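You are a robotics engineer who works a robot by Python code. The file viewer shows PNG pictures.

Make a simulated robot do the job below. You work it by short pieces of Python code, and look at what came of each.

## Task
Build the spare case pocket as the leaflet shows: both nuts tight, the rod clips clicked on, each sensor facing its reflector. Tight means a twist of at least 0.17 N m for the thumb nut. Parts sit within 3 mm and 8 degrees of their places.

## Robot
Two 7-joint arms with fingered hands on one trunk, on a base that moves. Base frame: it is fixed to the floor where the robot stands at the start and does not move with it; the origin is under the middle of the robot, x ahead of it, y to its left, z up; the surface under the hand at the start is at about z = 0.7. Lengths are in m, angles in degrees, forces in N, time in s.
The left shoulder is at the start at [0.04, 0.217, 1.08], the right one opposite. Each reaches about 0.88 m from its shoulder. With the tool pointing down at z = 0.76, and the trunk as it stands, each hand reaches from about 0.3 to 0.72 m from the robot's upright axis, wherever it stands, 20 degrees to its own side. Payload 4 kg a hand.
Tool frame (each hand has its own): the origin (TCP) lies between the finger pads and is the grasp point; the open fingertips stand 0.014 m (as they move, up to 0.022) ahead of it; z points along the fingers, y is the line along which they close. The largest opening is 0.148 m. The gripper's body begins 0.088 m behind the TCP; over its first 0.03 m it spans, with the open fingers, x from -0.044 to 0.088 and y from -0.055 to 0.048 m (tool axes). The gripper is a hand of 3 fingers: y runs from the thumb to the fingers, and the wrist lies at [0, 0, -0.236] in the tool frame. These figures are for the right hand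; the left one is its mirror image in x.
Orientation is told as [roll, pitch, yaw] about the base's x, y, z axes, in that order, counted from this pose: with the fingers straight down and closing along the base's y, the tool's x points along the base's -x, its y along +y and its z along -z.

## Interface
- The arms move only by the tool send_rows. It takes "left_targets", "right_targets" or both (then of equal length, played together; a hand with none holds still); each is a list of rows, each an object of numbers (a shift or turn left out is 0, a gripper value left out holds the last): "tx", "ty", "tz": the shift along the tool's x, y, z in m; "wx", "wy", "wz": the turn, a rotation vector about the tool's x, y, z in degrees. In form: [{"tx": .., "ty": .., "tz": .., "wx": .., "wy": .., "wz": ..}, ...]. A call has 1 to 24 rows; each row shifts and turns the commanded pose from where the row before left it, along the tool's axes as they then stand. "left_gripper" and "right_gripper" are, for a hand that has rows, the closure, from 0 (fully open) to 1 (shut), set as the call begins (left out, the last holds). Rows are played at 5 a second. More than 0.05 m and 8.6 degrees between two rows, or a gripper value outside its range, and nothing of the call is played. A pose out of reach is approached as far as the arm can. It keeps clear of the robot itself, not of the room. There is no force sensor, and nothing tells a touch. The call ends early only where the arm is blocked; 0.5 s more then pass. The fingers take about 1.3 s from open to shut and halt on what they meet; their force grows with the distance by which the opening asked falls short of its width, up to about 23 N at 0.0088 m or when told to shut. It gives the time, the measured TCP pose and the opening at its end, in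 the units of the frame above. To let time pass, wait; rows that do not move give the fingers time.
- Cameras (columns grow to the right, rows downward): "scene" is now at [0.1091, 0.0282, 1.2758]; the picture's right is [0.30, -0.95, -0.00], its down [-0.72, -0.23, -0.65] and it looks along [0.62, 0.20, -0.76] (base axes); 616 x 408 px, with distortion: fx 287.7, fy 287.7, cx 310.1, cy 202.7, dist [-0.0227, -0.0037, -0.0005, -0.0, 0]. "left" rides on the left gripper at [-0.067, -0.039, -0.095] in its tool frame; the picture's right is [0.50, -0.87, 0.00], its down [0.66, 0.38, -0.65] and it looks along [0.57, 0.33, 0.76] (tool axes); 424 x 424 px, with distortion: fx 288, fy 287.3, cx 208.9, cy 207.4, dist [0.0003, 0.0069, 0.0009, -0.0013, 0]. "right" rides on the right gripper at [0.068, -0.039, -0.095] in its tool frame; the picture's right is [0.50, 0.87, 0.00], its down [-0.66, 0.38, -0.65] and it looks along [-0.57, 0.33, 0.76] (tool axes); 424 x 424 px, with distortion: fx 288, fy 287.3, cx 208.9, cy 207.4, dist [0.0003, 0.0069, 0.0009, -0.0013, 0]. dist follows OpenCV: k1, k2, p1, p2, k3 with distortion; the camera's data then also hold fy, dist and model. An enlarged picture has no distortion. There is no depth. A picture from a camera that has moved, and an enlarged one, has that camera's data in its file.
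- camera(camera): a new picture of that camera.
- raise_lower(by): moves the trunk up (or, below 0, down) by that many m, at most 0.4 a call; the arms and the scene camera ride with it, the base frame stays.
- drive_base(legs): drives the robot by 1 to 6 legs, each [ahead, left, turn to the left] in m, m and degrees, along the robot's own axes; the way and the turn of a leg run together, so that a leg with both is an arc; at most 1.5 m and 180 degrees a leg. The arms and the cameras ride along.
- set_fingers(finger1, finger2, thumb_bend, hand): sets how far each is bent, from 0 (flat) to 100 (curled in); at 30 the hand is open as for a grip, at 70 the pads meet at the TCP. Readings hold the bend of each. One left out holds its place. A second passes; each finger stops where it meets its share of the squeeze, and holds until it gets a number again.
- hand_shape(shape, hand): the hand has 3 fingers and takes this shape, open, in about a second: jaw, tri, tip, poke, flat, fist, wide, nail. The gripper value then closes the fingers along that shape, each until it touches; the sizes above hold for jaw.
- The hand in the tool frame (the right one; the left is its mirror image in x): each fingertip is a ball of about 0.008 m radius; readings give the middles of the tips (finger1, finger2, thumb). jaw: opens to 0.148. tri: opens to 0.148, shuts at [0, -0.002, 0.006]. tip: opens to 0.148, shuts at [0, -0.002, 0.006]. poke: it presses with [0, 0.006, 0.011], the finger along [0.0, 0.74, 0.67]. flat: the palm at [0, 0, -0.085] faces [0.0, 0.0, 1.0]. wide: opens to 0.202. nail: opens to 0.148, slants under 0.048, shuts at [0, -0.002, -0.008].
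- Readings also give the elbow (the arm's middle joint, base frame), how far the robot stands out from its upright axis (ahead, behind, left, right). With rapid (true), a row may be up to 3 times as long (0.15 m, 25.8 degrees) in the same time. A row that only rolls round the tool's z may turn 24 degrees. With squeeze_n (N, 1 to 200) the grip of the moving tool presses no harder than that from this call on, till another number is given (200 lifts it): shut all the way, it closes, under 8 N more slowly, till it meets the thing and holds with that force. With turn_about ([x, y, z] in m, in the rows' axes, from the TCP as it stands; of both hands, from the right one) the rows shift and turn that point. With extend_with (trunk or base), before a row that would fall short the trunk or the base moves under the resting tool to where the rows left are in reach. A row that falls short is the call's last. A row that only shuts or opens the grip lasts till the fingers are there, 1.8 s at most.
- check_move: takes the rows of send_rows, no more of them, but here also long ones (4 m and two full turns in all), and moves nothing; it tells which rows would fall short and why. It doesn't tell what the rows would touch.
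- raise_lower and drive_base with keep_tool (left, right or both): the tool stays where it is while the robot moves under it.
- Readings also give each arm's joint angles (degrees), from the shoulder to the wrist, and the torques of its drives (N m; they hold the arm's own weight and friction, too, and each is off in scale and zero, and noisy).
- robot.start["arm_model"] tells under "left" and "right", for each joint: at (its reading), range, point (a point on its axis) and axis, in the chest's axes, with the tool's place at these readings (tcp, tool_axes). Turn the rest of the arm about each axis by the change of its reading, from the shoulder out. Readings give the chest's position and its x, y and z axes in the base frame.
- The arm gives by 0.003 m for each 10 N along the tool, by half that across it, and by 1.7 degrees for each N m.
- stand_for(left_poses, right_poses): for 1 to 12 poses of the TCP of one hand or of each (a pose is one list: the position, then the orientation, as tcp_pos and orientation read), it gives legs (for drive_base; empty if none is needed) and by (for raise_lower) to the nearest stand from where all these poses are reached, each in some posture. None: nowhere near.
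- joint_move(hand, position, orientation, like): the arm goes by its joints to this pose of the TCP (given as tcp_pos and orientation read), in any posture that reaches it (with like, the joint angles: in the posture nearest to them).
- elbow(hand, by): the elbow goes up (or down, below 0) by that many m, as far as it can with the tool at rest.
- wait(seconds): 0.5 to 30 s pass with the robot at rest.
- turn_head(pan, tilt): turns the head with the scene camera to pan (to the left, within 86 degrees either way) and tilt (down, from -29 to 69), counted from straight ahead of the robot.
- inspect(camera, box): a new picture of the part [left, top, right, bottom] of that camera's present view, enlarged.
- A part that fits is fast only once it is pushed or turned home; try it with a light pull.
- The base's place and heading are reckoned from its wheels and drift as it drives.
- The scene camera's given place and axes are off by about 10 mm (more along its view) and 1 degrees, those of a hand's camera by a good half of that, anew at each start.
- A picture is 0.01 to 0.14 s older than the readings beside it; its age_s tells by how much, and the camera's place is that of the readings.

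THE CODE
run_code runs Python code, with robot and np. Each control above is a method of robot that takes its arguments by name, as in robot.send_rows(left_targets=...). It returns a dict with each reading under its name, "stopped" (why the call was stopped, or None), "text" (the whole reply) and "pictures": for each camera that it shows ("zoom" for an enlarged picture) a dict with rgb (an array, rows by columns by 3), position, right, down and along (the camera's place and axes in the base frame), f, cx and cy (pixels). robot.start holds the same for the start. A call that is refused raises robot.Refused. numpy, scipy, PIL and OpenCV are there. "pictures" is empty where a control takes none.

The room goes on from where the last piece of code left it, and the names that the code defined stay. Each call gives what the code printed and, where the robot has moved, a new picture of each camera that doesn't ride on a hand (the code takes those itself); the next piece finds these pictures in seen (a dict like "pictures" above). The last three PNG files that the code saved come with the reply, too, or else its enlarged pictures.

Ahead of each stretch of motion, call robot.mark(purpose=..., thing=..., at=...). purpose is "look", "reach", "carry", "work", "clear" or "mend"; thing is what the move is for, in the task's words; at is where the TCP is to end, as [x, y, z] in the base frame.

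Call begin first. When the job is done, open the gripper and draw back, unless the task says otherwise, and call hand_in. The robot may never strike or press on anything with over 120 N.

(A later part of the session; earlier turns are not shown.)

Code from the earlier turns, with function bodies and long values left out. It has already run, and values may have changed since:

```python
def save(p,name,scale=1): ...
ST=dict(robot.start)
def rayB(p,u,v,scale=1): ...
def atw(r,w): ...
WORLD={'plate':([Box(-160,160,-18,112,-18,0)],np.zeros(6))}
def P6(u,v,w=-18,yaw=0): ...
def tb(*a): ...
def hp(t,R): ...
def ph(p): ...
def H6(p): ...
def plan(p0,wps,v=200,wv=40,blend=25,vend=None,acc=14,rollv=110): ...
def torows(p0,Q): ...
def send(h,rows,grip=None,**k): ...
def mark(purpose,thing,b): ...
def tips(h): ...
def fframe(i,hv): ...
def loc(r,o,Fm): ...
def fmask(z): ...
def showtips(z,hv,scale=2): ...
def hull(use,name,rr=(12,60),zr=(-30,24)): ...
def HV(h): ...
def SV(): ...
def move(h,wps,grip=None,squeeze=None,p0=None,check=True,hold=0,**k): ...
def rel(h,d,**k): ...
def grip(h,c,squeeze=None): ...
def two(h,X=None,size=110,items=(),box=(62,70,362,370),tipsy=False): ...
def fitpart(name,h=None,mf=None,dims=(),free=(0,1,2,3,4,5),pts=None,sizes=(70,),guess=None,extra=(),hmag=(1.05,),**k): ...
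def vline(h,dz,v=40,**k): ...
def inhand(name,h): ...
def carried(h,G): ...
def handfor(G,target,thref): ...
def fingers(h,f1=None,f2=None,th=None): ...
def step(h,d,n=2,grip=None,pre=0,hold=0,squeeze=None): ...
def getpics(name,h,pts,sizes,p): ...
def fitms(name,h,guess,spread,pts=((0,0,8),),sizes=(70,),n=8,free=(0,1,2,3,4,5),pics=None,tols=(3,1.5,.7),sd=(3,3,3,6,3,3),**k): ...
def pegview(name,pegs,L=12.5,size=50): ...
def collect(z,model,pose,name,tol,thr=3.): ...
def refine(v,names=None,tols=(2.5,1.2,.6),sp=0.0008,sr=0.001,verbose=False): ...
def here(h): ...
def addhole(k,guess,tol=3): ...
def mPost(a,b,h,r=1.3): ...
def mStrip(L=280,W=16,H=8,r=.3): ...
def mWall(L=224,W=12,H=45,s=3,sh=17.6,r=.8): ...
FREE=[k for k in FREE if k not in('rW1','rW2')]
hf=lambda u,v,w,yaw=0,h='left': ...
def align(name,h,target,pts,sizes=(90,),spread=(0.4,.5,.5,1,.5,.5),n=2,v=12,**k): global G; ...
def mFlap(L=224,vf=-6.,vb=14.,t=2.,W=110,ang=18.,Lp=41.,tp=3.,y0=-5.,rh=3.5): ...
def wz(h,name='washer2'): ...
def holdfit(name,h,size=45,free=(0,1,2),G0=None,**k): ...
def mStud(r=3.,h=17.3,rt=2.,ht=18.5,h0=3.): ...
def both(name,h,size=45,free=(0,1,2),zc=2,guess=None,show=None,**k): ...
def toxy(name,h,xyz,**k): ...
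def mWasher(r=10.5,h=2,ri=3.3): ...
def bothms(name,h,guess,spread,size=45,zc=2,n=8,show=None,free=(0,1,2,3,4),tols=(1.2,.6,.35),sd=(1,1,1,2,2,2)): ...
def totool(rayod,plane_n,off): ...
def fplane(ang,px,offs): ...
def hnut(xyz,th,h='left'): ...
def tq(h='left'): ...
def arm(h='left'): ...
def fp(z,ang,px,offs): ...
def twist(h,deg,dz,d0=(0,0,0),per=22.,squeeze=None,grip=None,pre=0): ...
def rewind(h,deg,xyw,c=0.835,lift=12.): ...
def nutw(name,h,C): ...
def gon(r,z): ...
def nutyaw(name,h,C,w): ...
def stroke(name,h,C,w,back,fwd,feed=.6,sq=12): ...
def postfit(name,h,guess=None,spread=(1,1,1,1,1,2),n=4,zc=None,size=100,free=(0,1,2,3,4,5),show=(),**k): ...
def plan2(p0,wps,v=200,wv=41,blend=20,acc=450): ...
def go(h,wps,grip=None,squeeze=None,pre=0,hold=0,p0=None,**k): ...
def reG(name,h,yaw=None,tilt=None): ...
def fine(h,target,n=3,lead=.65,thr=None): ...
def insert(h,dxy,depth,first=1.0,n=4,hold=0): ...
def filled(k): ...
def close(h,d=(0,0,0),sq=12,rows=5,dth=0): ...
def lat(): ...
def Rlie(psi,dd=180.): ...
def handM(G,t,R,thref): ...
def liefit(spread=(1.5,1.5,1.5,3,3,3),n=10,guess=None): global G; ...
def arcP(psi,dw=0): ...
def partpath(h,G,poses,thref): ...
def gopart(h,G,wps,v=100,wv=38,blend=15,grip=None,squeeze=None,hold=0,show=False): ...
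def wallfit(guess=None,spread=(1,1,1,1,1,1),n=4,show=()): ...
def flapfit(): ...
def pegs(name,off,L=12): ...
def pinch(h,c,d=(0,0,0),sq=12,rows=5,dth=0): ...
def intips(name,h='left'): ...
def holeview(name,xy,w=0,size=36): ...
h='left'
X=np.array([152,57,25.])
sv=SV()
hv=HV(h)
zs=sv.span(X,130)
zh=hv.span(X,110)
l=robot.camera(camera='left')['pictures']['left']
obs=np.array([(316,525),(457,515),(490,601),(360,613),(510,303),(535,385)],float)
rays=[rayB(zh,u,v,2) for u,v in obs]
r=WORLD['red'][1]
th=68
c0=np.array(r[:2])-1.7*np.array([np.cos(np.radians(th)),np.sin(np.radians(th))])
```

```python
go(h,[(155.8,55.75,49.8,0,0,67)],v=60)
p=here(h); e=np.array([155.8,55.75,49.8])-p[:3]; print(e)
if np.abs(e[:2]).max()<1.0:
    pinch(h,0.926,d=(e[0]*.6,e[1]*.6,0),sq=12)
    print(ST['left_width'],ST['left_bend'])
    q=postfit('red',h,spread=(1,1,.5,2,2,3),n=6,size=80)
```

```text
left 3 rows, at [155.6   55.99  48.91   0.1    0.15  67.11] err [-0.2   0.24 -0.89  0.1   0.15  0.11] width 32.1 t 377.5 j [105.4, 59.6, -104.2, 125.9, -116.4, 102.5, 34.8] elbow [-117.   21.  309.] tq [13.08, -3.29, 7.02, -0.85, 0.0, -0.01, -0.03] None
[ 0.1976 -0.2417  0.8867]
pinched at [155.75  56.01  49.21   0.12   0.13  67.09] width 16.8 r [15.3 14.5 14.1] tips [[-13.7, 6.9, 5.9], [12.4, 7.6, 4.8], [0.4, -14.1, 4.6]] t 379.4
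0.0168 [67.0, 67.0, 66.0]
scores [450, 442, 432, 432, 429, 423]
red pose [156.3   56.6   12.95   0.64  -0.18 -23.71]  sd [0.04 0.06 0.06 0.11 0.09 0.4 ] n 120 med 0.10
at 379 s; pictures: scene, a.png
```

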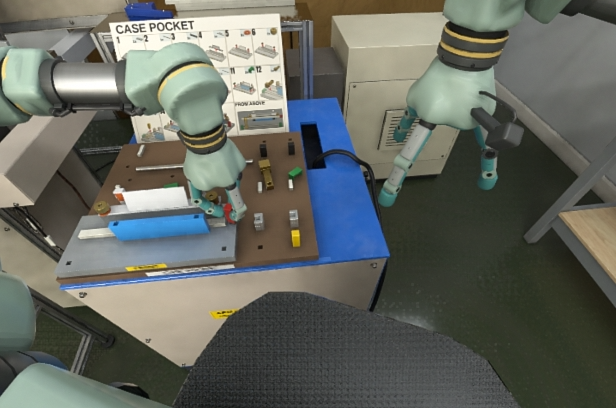

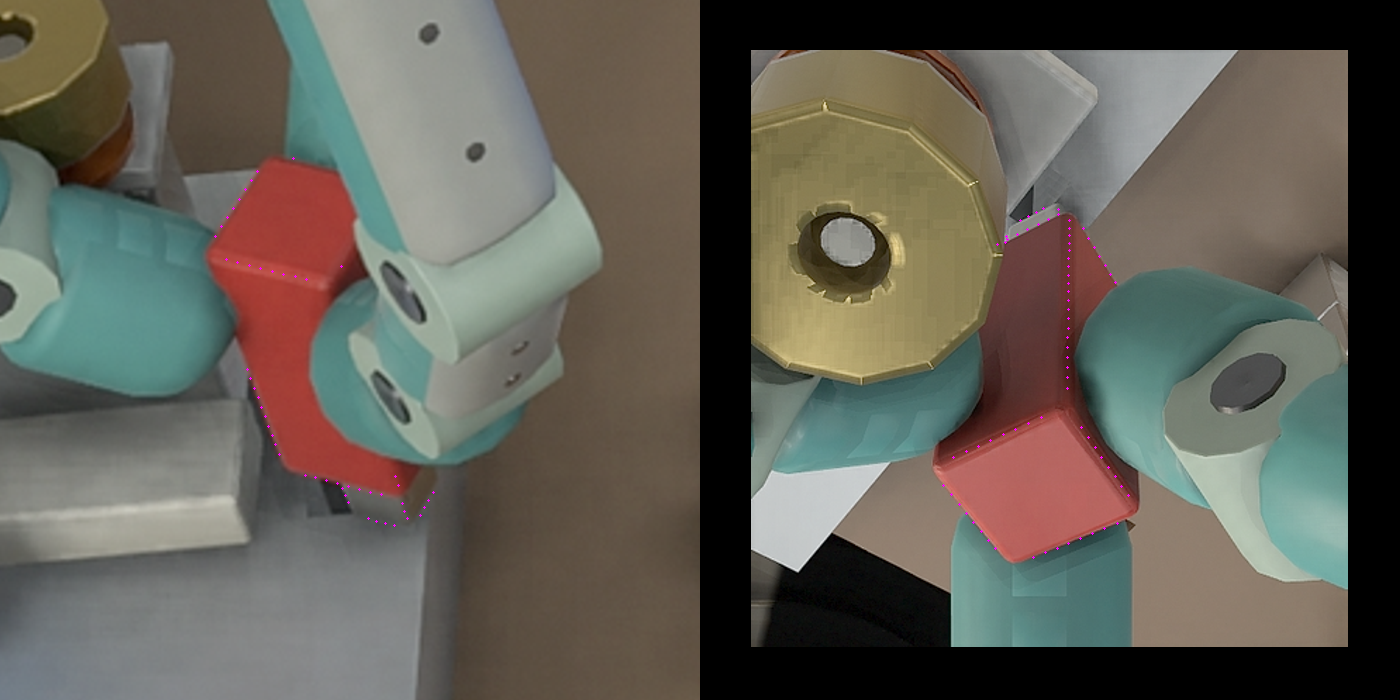

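```python
q=WORLD['red'][1].copy(); q[2]=12.4; WORLD['red']=(WORLD['red'][0],q)
G=inhand('red',h)
mark('mend','red post',(150,59,37))
gopart(h,G,[(q[0]-.3,q[1]+.2,15.5,q[3],q[4],q[5]+2),(150,60,15,0,0,0)],v=50,blend=2)
g=carried(h,G); print(g, tips(h))
q=postfit('red',h,guess=g,spread=(1,1,.5,2,2,3),n=8,size=80)
```

```text
left 4 rows, at [149.52  59.45  52.09  -0.69   0.14  90.72] err [-0.15 -0.21  0.27 -0.09  0.07 -0.09] width 16.8 t 380.6 j [103.5, 60.8, -101.2, 124.6, -116.9, 105.3, 55.0] elbow [-123.   19.  304.] tq [11.97, -2.49, 7.05, -0.86, 0.05, -0.02, 0.02] None
[149.8067  59.7333  15.2688  -0.0874   0.0675  -0.0853] [[-13.7   6.9   5.9]
 [ 12.4   7.6   4.8]
 [  0.4 -14.1   4.6]]
scores [422, 420, 420, 418, 418, 418, 417, 417]
red pose [149.44  60.34  15.84   0.99   0.43   1.02]  sd [0.06 0.11 0.06 0.19 0.12 0.43] n 104 med 0.09
at 381 s; pictures: scene, a.png
```

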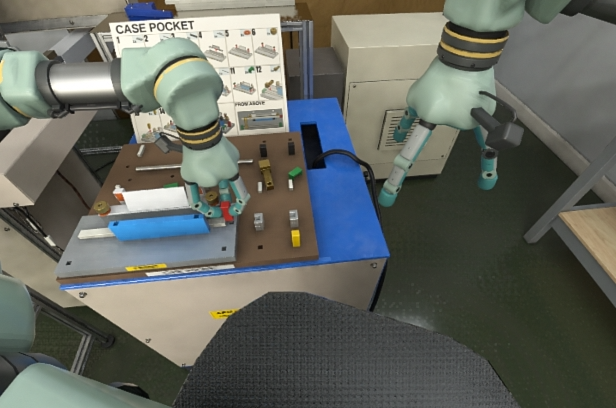

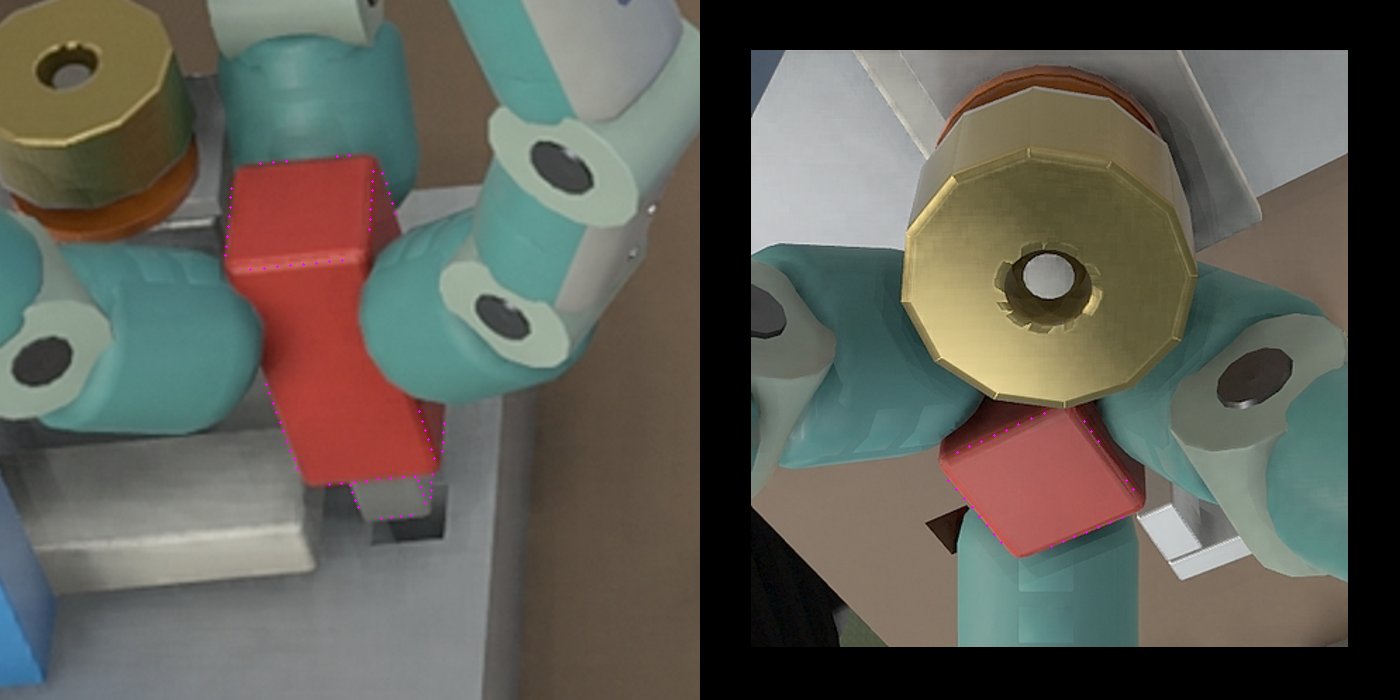

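```python
holeview('red',(150,60),0,size=30)
```

```text
peg tip [149.35  60.55   3.85]
at 381 s; pictures: b.png
```

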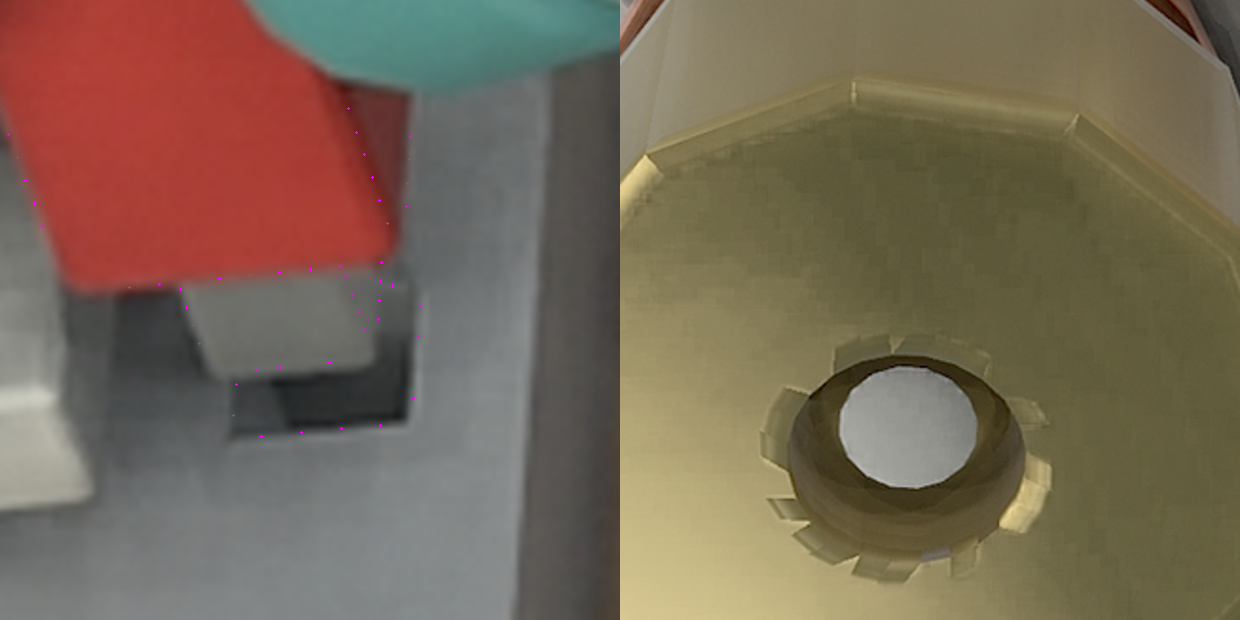

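```python
G=inhand('red',h)
insert(h,(0.6,-0.1),7.5,first=1.0,n=4)
g=carried(h,G); print(g)
q=postfit('red',h,guess=g,spread=(1,1,1.5,2,2,3),n=8,size=80)
```

```text
insert moved [ 0.53 -0.16 -8.27 -0.06 -0.05 -0.18] of (0.6, -0.1) 7.5 tips [[-12.9, 8.2, 5.6], [12.8, 7.7, 4.4], [0.0, -12.6, 4.8]] chest [0.1255, -0.2119, 0.9951] tq [12.94, -2.14, 7.36, -0.62, 0.1, 0.2, -0.07] None
[149.9986  60.1457   7.5765   0.9346   0.373    0.8431]
scores [317, 316, 314, 314, 313, 301, 278, 273]
red pose [149.89  60.02   7.61   1.56   0.57  -0.09]  sd [0.08 0.12 0.06 0.22 0.15 0.48] n 81 med 0.07
at 382 s; pictures: scene, a.png
```

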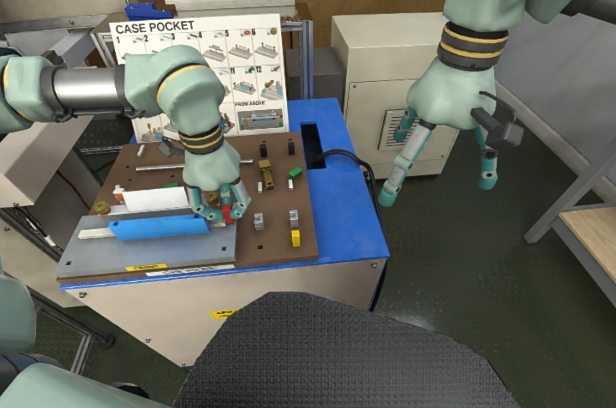

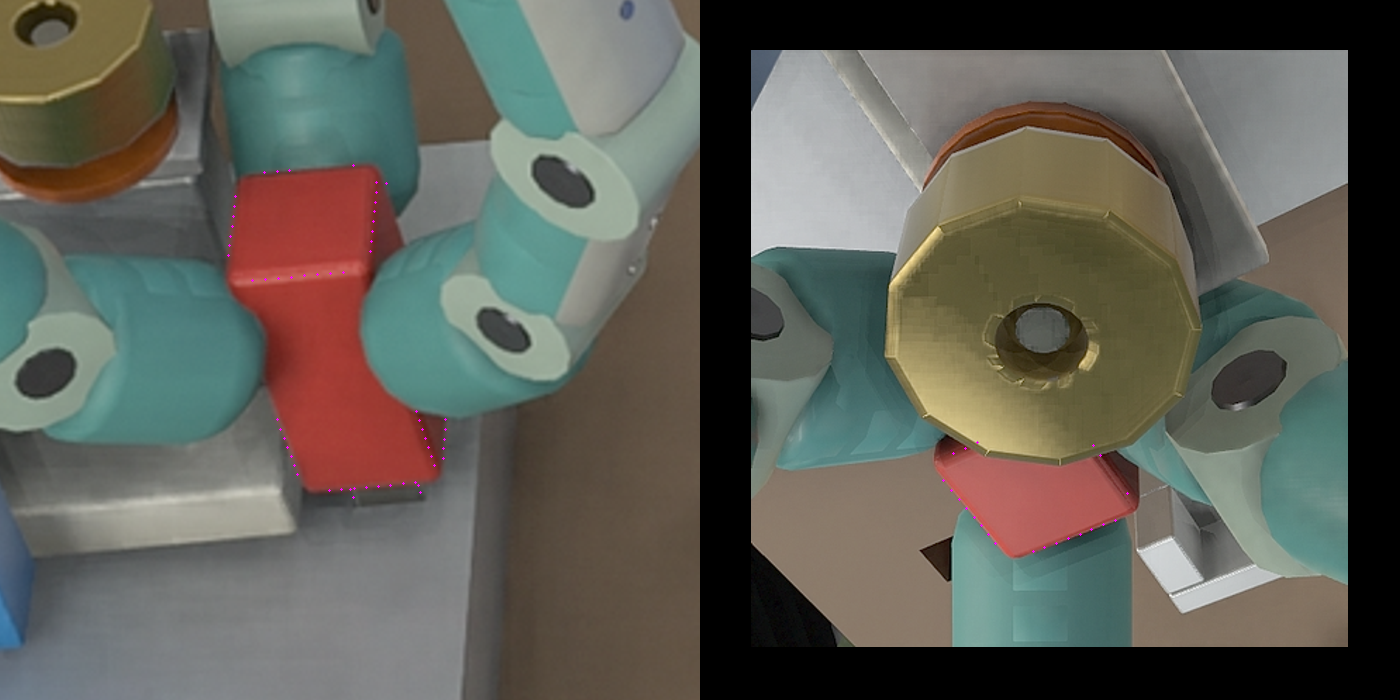

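```python
step(h,(0.1,0.3,-7.6),n=3)
print(tips(h))
q=postfit('red',h,guess=(150,60,0,0,0,0),spread=(.5,.5,1.5,1,1,2),n=6,size=80)
if q[2]<0.8:
    mark('clear','red post',(152,58,80))
    grip(h,0.81)
    print(tips(h),np.hypot(*tips(h)[:,:2].T),ST['left_width'],ST['time'])
    q=postfit('red',h,guess=(150,60,0,0,0,0),spread=(.5,.5,1.5,1,1,2),n=6,size=80)
```

```text
left step [ 0.1  0.3 -7.6  0.   0.   0. ] at [149.9   59.76  36.62  -0.77   0.11  90.6 ] moved [-0.14  0.47 -7.21 -0.03  0.02  0.06] width 16.9 t 383.3
[[-12.9   8.2   5.6]
 [ 12.8   7.7   4.4]
 [  0.  -12.6   4.8]]
scores [244, 244, 243, 225, 215, 206]
red pose [149.74  60.32   0.48   2.02   0.46   1.85]  sd [0.13 0.12 0.07 0.2  0.23 0.7 ] n 62 med 0.11
left grip 0.81 at [150.16  59.82  36.86  -0.75   0.09  90.6 ] width 27.7 tips [[-16.9, 10.1, 5.4], [18.6, 11.0, 4.6], [-0.3, -19.5, 4.9]] t 384.4
[[-16.9  10.1   5.4]
 [ 18.6  11.    4.6]
 [ -0.3 -19.5   4.9]] [19.6881 21.6093 19.5023] 0.0277 384.4
scores [355, 353, 351, 350, 349, 349]
red pose [149.81  60.53  -0.14   1.61   0.44   1.94]  sd [0.09 0.13 0.06 0.22 0.17 0.42] n 102 med 0.13
at 384 s; pictures: scene, a.png
```

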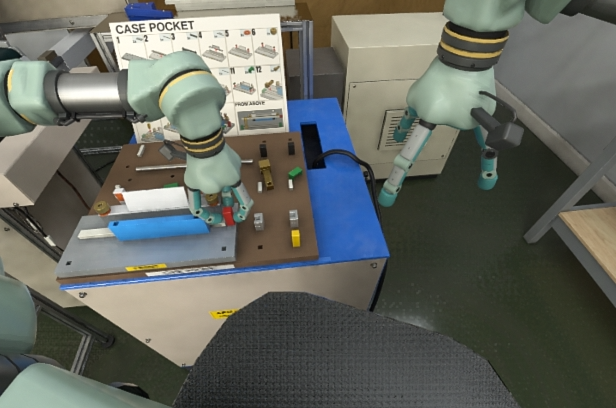

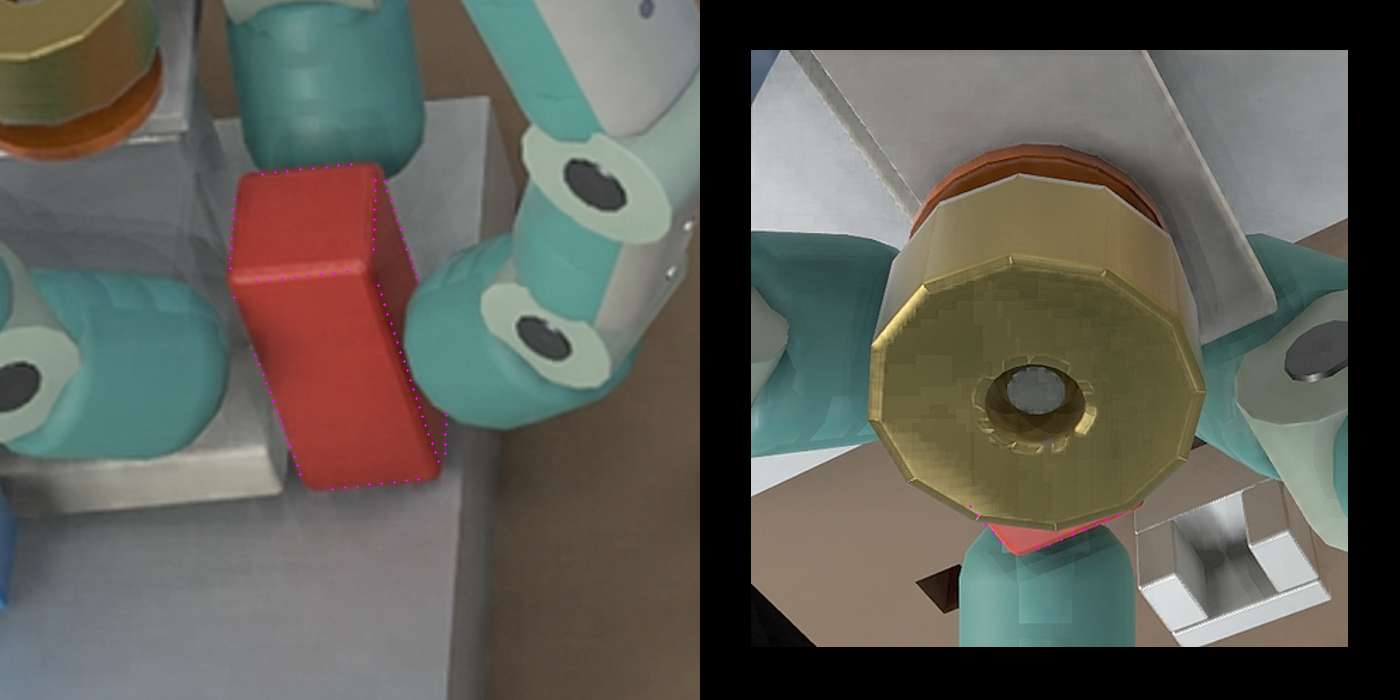

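```python
p=here(h)
go(h,[(p[0]+.5,p[1]-.3,56,0,0,p[5]),(p[0]+4,p[1]-1,78,0,0,p[5])],v=[80,130],blend=8)
q=postfit('red',h,guess=(150,60,0,0,0,0),spread=(.5,.5,1.5,1,1,2),n=6,size=80)
if abs(q[2])<1 and np.hypot(q[0]-150,q[1]-60)<1:
    filled('sR'); WORLD['red']=(WORLD['red'][0],P6(150,60,0,0))
    mark('reach','rod holder',(200.2,59.2,6))
    go(h,[(176,59,84,0,0,58),(200.2,59.2,45,0,0,0),(200.2,59.2,6.3,0,0,0)],grip=0.73,v=[150,150,80],blend=[20,12])
    print(tips(h))
    q=postfit('holder1',h,spread=(.5,.5,0,0,0,1),free=(0,1,5),size=80)
```

```text
left 3 rows, at [154.33  57.84  77.95   0.07  -0.13  90.65] err [ 0.18 -0.99 -0.05  0.07 -0.13  0.05] width 29.5 t 385.5 j [106.4, 60.1, -99.4, 124.8, -115.6, 108.4, 54.4] elbow [-124.   16.  314.] tq [12.36, -3.7, 6.62, -0.89, 0.02, 0.11, -0.03] None
scores [524, 520, 520, 517, 517, 515]
red pose [149.61  60.33  -0.32   0.87   0.55  -0.45]  sd [0.07 0.12 0.07 0.2  0.14 0.33] n 150 med 0.13
left 14 rows, at [200.27  59.78   5.24  -0.24   0.51  -0.07] err [ 0.07  0.58 -1.06 -0.24  0.51 -0.07] width 41.7 t 388.8 j [102.0, 50.9, -109.7, 121.8, -116.8, 93.0, -23.8] elbow [-71.  48. 306.] tq [13.95, -2.4, 7.05, -0.13, -0.07, -0.01, 0.01] None
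[[-24.5  14.    5.8]
 [ 24.1  13.6   6.2]
 [  0.2 -27.1   5.3]]
scores [1221, 1216, 1216, 1215]
holder1 pose [204.17  59.27 -18.     0.     0.     0.01]  sd [0.02 0.03 0.11] n 308 med 0.12
at 389 s; pictures: scene, a.png
```

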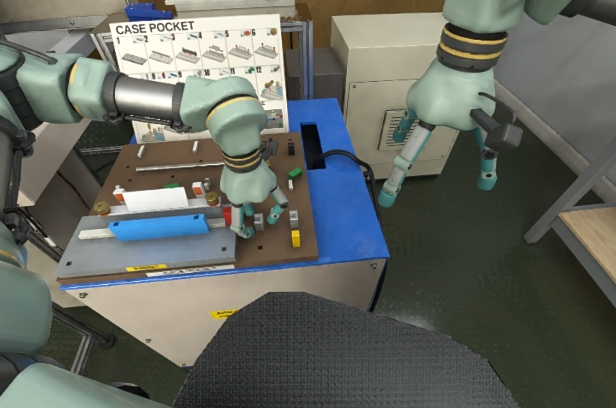

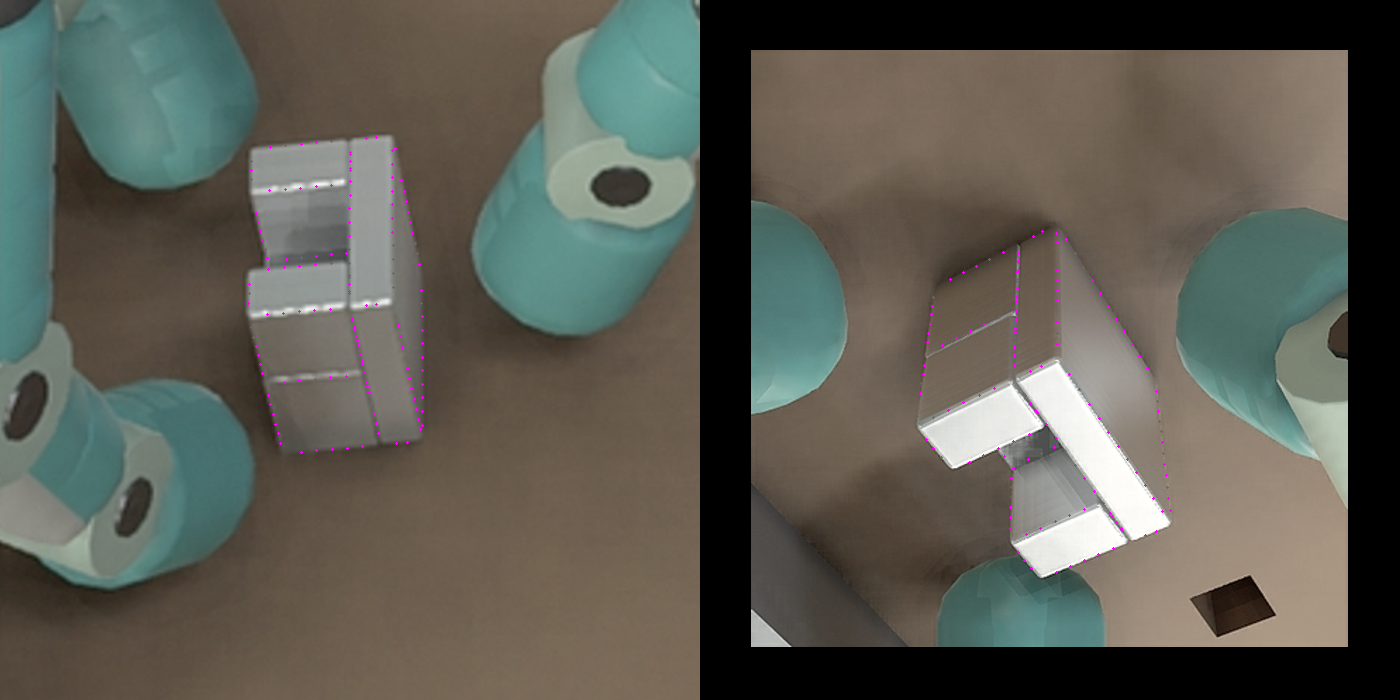

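```python
pinch(h,0.88,d=(0,-0.4,0.4),sq=12)
q=postfit('holder1',h,spread=(.5,.5,.5,1,1,1),size=70)
print(intips('holder1'))
```

```text
pinched at [199.71  59.57   6.06  -0.17   0.44   0.01] width 22.6 r [14.4 12.4 19. ] tips [[-11.7, 8.4, 3.8], [9.7, 7.8, 2.6], [0.0, -19.0, 5.9]] t 390.9
scores [1107, 1066, 1058, 858]
holder1 pose [204.56  59.15 -16.63   4.6    2.82   4.83]  sd [0.04 0.06 0.04 0.17 0.11 0.11] n 268 med 0.11
tips in part frame [[-13.0, 14.7, 17.2], [-14.3, -6.5, 20.2], [13.4, 0.6, 17.2]]
None
at 391 s; pictures: scene, a.png
```

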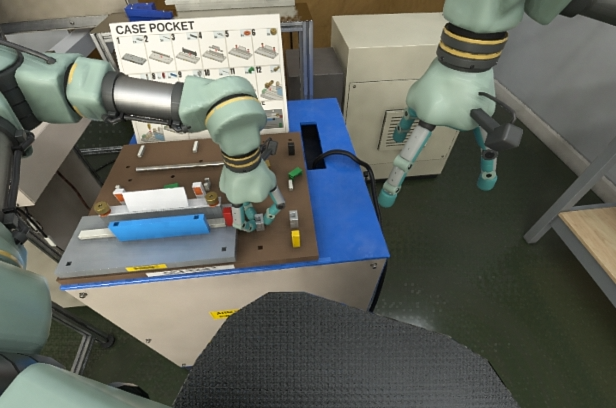

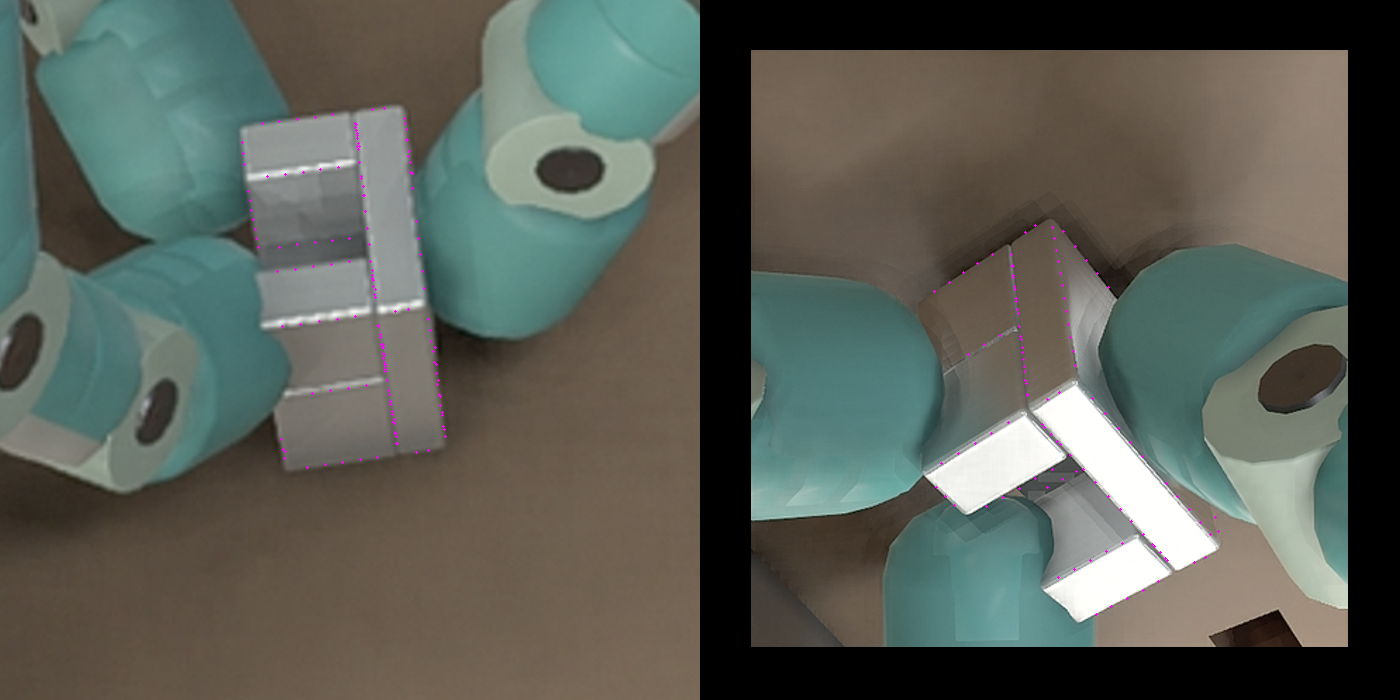

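```python
mark('mend','rod holder',(194.9,59.3,6))
p=here(h)
step(h,(194.9-p[0],59.3-p[1],0),n=2,grip=0.68,pre=1)
print(tips(h))
q=postfit('holder1',h,guess=(204.2,59.3,-18,0,0,0),spread=(.5,.5,.5,1,1,2),size=70)
```

```text
left step [-4.81 -0.27  0.    0.    0.    0.  ] at [194.93  58.87   5.74  -0.15   0.52  -0.03] moved [-4.77 -0.7  -0.32  0.02  0.09 -0.04] width 47.1 t 392.7
[[-26.9  14.6   5.8]
 [ 27.8  15.7   6. ]
 [ -0.1 -31.7   6. ]]
scores [1268, 1262, 1260, 1260]
holder1 pose [204.62  59.21 -17.79   0.88   0.2    3.43]  sd [0.03 0.06 0.04 0.15 0.1  0.1 ] n 306 med 0.13
at 393 s; pictures: scene, a.png
```

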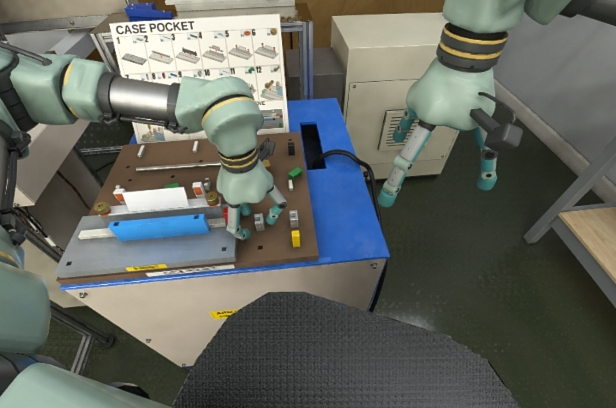

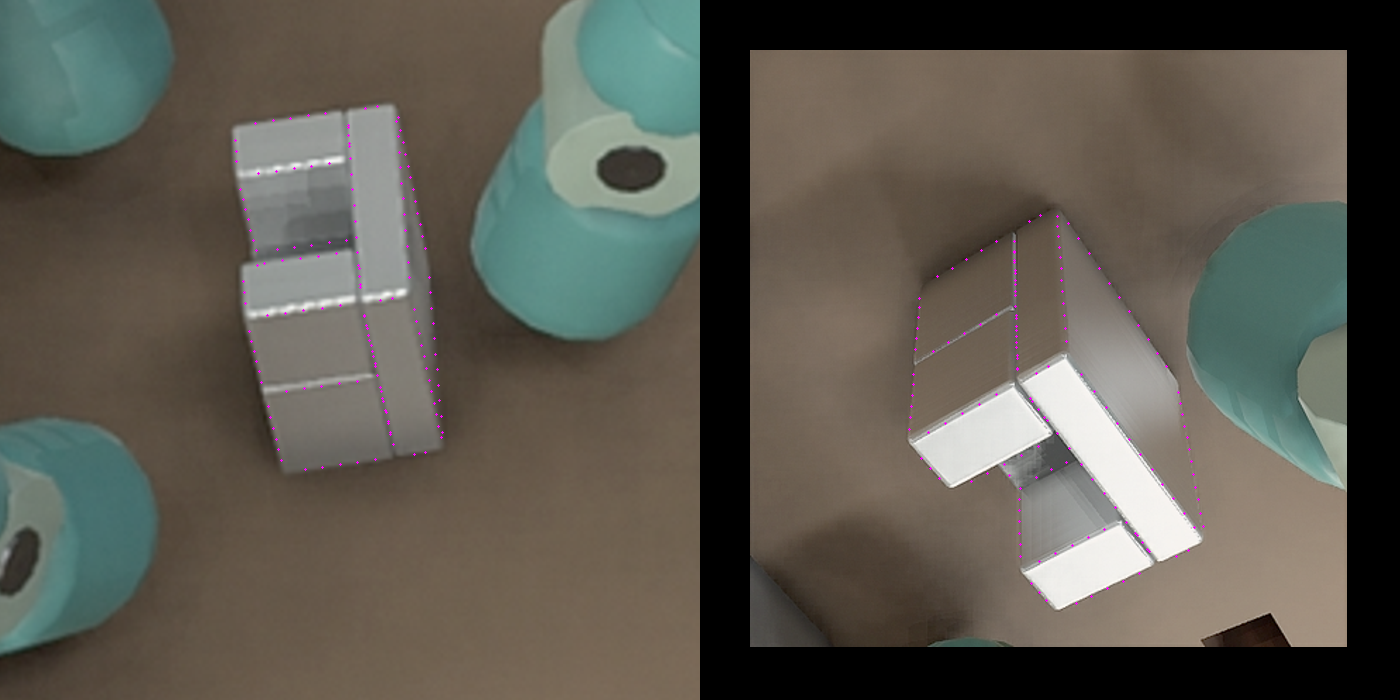

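```python
close(h,d=(0.1,0.1,0),sq=11,dth=0.8)
q=postfit('holder1',h,spread=(.5,.5,.5,1,1,2),size=70)
intips('holder1')
```

```text
closed at [194.76  59.19   6.15   0.18   0.35   0.94] width 20.0 tips [[-9.9, 7.4, 6.9], [13.0, 8.2, 6.2], [0.3, -24.1, 6.5]] t 394.2
scores [1150, 1147, 625, 583]
holder1 pose [203.77  59.14 -17.55   0.94  -2.02   0.1 ]  sd [0.04 0.06 0.04 0.16 0.11 0.11] n 275 med 0.12
tips in part frame [[-16.0, 10.2, 17.3], [-16.4, -12.7, 18.3], [15.6, 0.4, 16.5]]
at 394 s; pictures: scene, a.png
```

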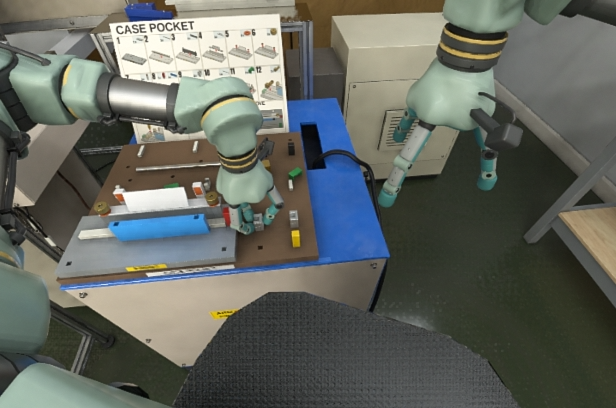

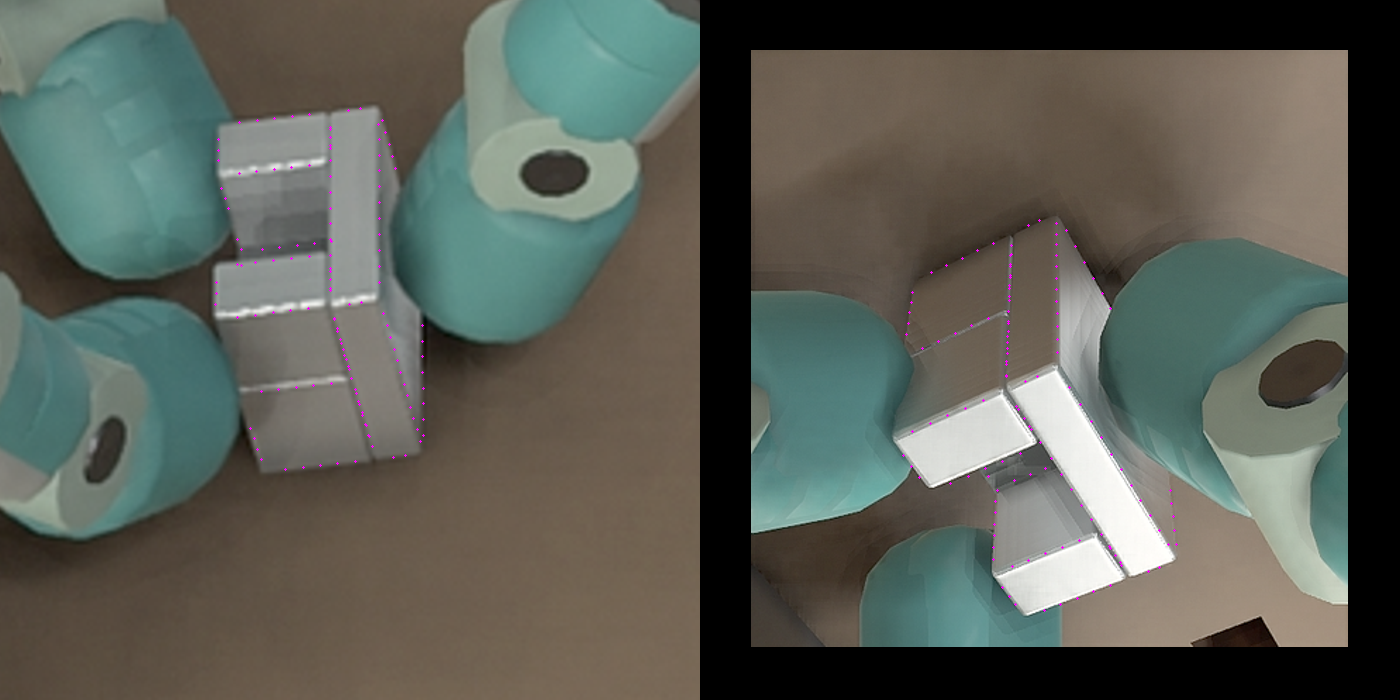

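```python
r=robot.camera(camera='left'); print(r['text'][:1500])
q=postfit('holder1',h,spread=(.5,.5,.5,1,1,2),size=70)
print(ST['text'][:1500])
```

```text
taken
scores [1171, 1170, 1164, 1163]
holder1 pose [203.8   59.19 -17.49   0.95  -2.02   0.11]  sd [0.04 0.06 0.04 0.16 0.11 0.11] n 276 med 0.12
time: 394.2
left_tcp_pos: [0.5329, 0.0319, 0.7432]
left_orientation: [0.5, -0.2, 25.5]
left_width: 0.02
left_shape: jaw
left_bend: [67.0, 66.0, 62.0]
left_fingertips: [[-0.0099, 0.0074, 0.0069], [0.013, 0.0082, 0.0062], [0.0003, -0.0241, 0.0065]]
left_joint angles: [102.2, 52.0, -109.7, 122.7, -117.3, 93.1, -22.9]
left_joint torques: [13.6, -1.98, 6.8, -0.37, 0.0, 0.11, -0.03]
left_elbow: [0.4043, 0.2718, 1.0411]
right_tcp_pos: [0.573, -0.2407, 0.9171]
right_orientation: [-0.2, 0.1, -0.2]
right_width: 0.1478
right_shape: jaw
right_bend: [30.0, 30.0, 30.0]
right_fingertips: [[0.071, 0.0415, 0.006], [-0.0713, 0.04, 0.0056], [0.0002, -0.0823, 0.0064]]
right_joint angles: [107.7, 17.3, -85.0, 97.1, -113.3, 121.0, 130.5]
right_joint torques: [15.92, 0.49, 6.18, -1.55, -0.06, -0.03, -0.05]
right_elbow: [0.4994, -0.5119, 1.1116]
left joints allow a turn about the tool's z of: [150.0, -230.0]
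trunk travel left (down, up): [-0.168, 0.338]
robot x, y, heading: [0.1201, -0.2124, 0.1]
stands out: [0.535, 0.276, 0.56, 0.355]
chest position: [0.1256, -0.2142, 0.9962]
chest axes: [[1.0, -0.0003, -0.0045], [0.0003, 1.0, -0.0011], [0.0045, 0.0011, 1.0]]
head pan, tilt: [17.8, 48.9]
at 394 s; pictures: a.png
```

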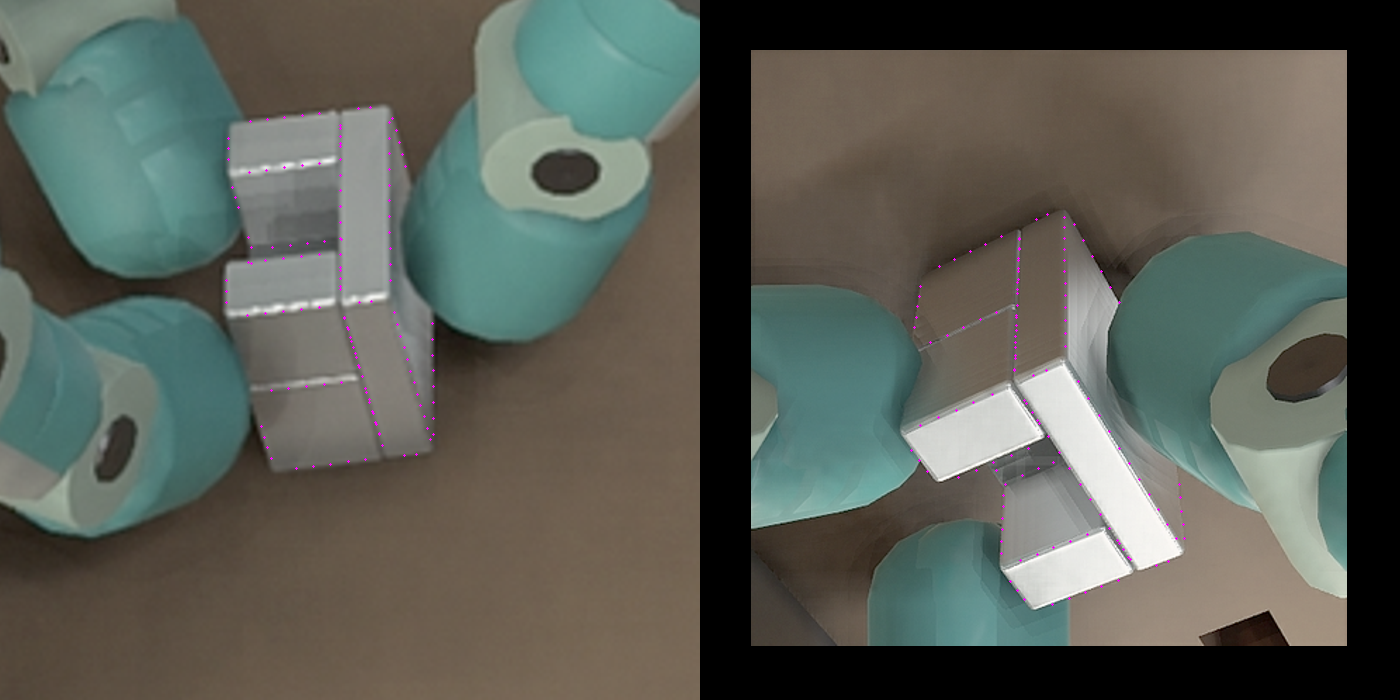

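```python
G=inhand('holder1',h)
mark('carry','rod holder',(-131,0,24))
step(h,(0.4,0,9),n=2)
g=carried(h,G); print(g,tips(h).tolist())
q=postfit('holder1',h,guess=g,spread=(.5,.5,1.5,1,1,2),size=70,n=6)
intips('holder1')
```

```text
left step [0.4 0.  9.  0.  0.  0. ] at [195.37  58.14  13.78   0.14   0.34   0.95] moved [ 0.61 -1.06  7.63 -0.03 -0.01  0.01] width 17.7 t 395.2
[204.4136  58.1188  -9.8637   0.912   -2.0268   0.122 ] [[-7.2, 3.9, 3.5], [4.4, 4.7, 4.8999999999999995], [0.0, -22.599999999999998, 5.8]]
scores [670, 665, 612, 594, 497, 468]
holder1 pose [203.84  58.92 -11.72  -3.71   1.51  -0.67]  sd [0.05 0.08 0.11 0.23 0.13 0.14] n 187 med 0.15
tips in part frame [[-13.1, 4.8, 22.1], [-13.6, -6.7, 19.9], [13.6, -1.5, 19.9]]
at 395 s; pictures: scene, a.png
```

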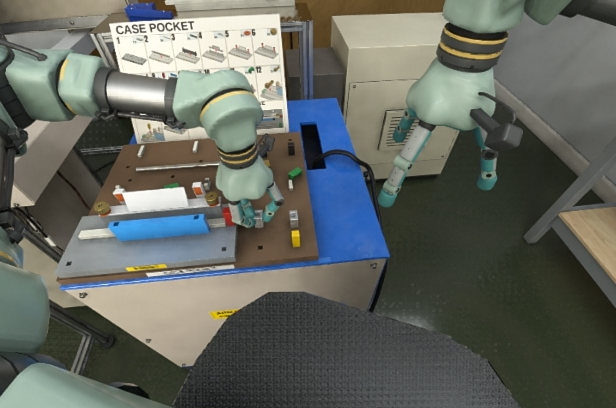

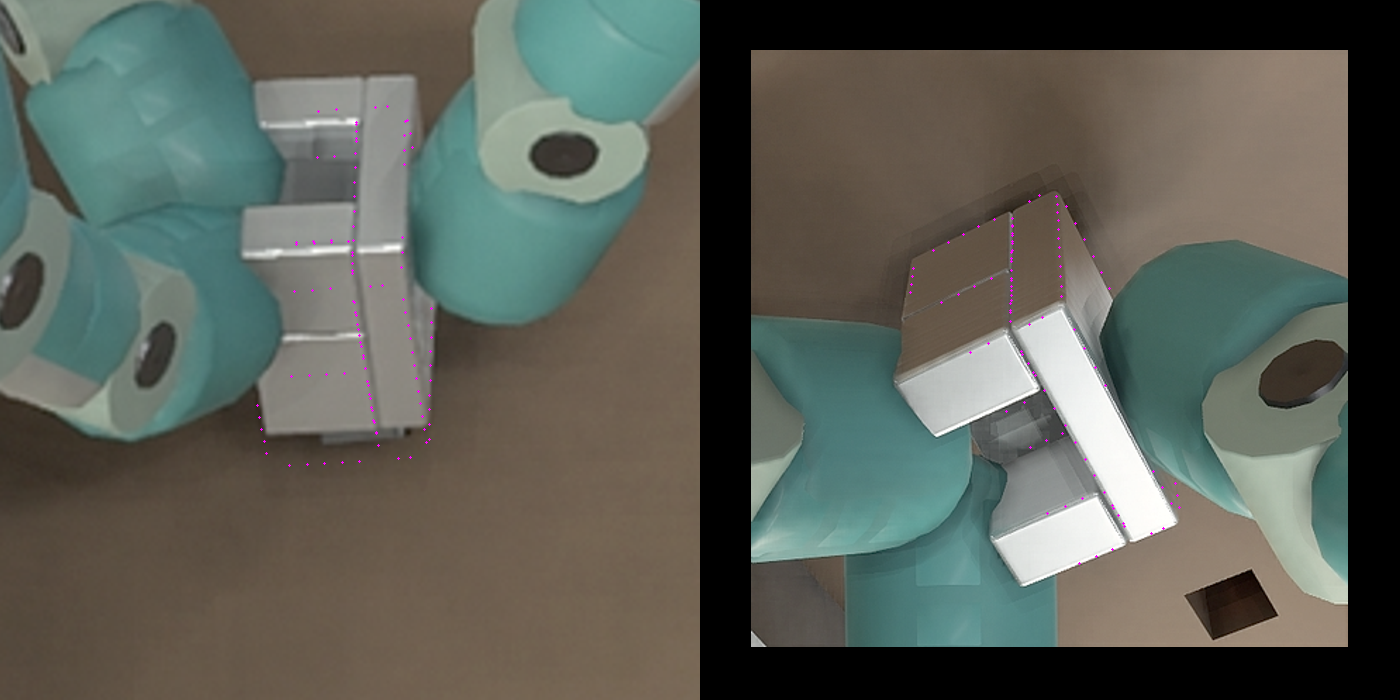

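```python
q=postfit('holder1',h,guess=(204,60,-9,-8,1.5,-2),spread=(.7,1.5,2,3,1.5,2),size=70,n=16)
intips('holder1')
```

```text
scores [906, 905, 904, 903, 901, 900, 900, 898, 883, 883, 877, 857, 848, 839, 828, 555]
holder1 pose [204.08  60.12  -8.92  -5.44   2.34  -2.63]  sd [0.04 0.06 0.05 0.17 0.12 0.12] n 224 med 0.12
tips in part frame [[-13.7, 2.7, 19.1], [-13.7, -8.7, 16.6], [13.3, -2.6, 17.1]]
at 395 s; pictures: a.png
```

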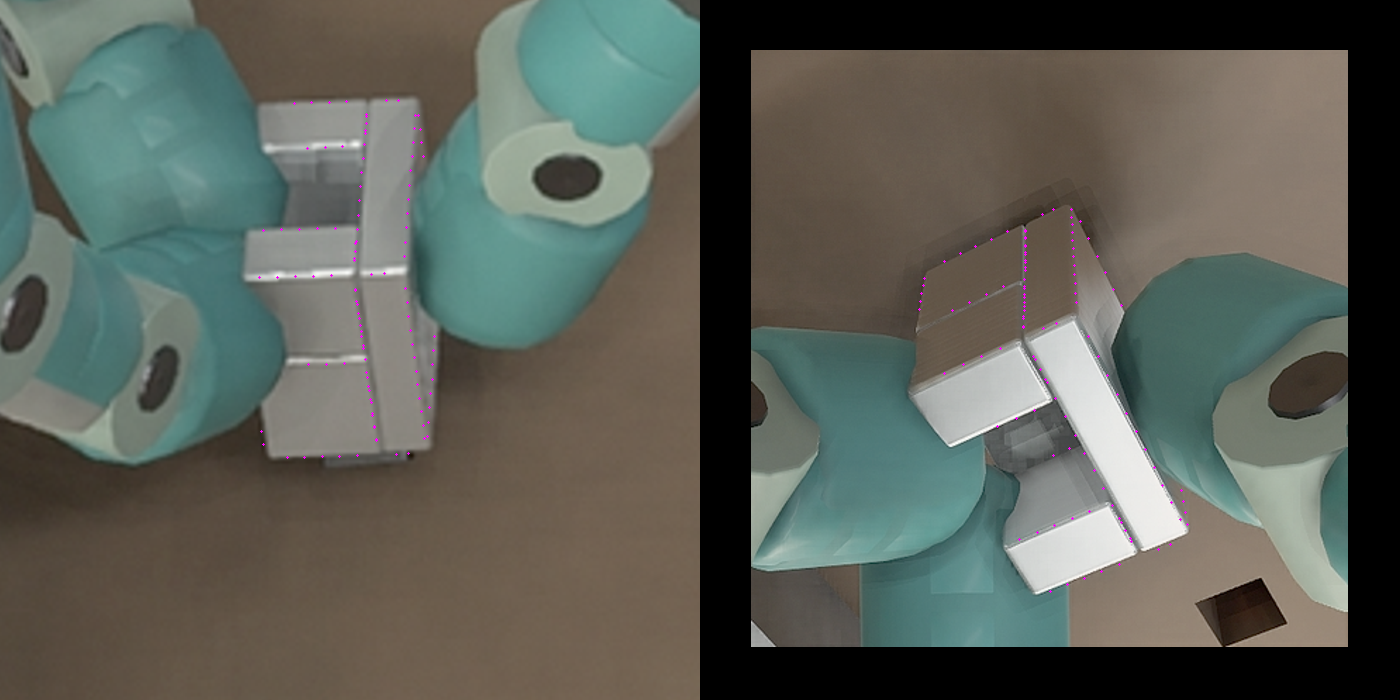

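```python
G=inhand('holder1',h); q=WORLD['holder1'][1]
W=[(204.2,60,4,-3,1.5,-1.5),(200,45,34,0,0,8),(120,8,38,0,0,50),(-130,2,38,0,0,174),(-140,0,20,0,0,180)]
gopart(h,G,W,v=[70,140,190,190,90],blend=[6,16,40,10],show='only')
```

```text
[[ 195.2   56.9   24.1    2.1   -0.2    2. ]
 [ 192.6   45.7   45.     4.7   -0.7    8.1]
 [ 183.9   35.5   55.5    5.8   -0.5   15.4]
 [ 171.    27.6   57.1    5.9    0.2   22.9]
 [ 157.7   20.1   57.8    5.8    1.    30.5]
 [ 144.5   12.8   58.5    5.7    1.8   38. ]
 [ 131.3    6.8   59.1    5.4    2.5   45.5]
 [ 118.     2.2   59.5    5.     3.2   53. ]
 [ 104.6   -1.    59.8    4.6    3.8   60.5]
 [  91.    -2.9   60.     4.     4.4   68. ]
 [  77.2   -3.4   60.     3.4    4.8   75.5]
 [  63.4   -3.5   60.     2.8    5.2   83. ]
 [  49.6   -3.4   60.     2.     5.6   90.5]
 [  35.7   -3.2   60.     1.3    5.8   98. ]
 [  21.7   -2.8   60.     0.5    5.9  105.5]
 [   7.5   -2.3   60.    -0.2    5.9  113.1]
 [  -6.7   -1.6   60.    -1.     5.8  120.6]
 [ -21.1   -0.8   60.    -1.8    5.7  128.1]
 [ -35.6    0.1   60.    -2.5    5.4  135.6]
 [ -50.4    1.    60.    -3.2    5.   143.1]
 [ -65.2    2.    60.    -3.8    4.5  150.6]
 [ -80.3    3.    60.    -4.4    4.   158.1]
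 [ -95.6    4.    60.    -4.9    3.4  165.7]
 [-111.     5.    60.    -5.3    2.7  173.2]
 [-125.     5.1   51.6   -5.6    2.1  180.4]
 [-130.6    4.5   42.    -5.7    1.7  183.6]]
at 395 s; pictures: scene
```

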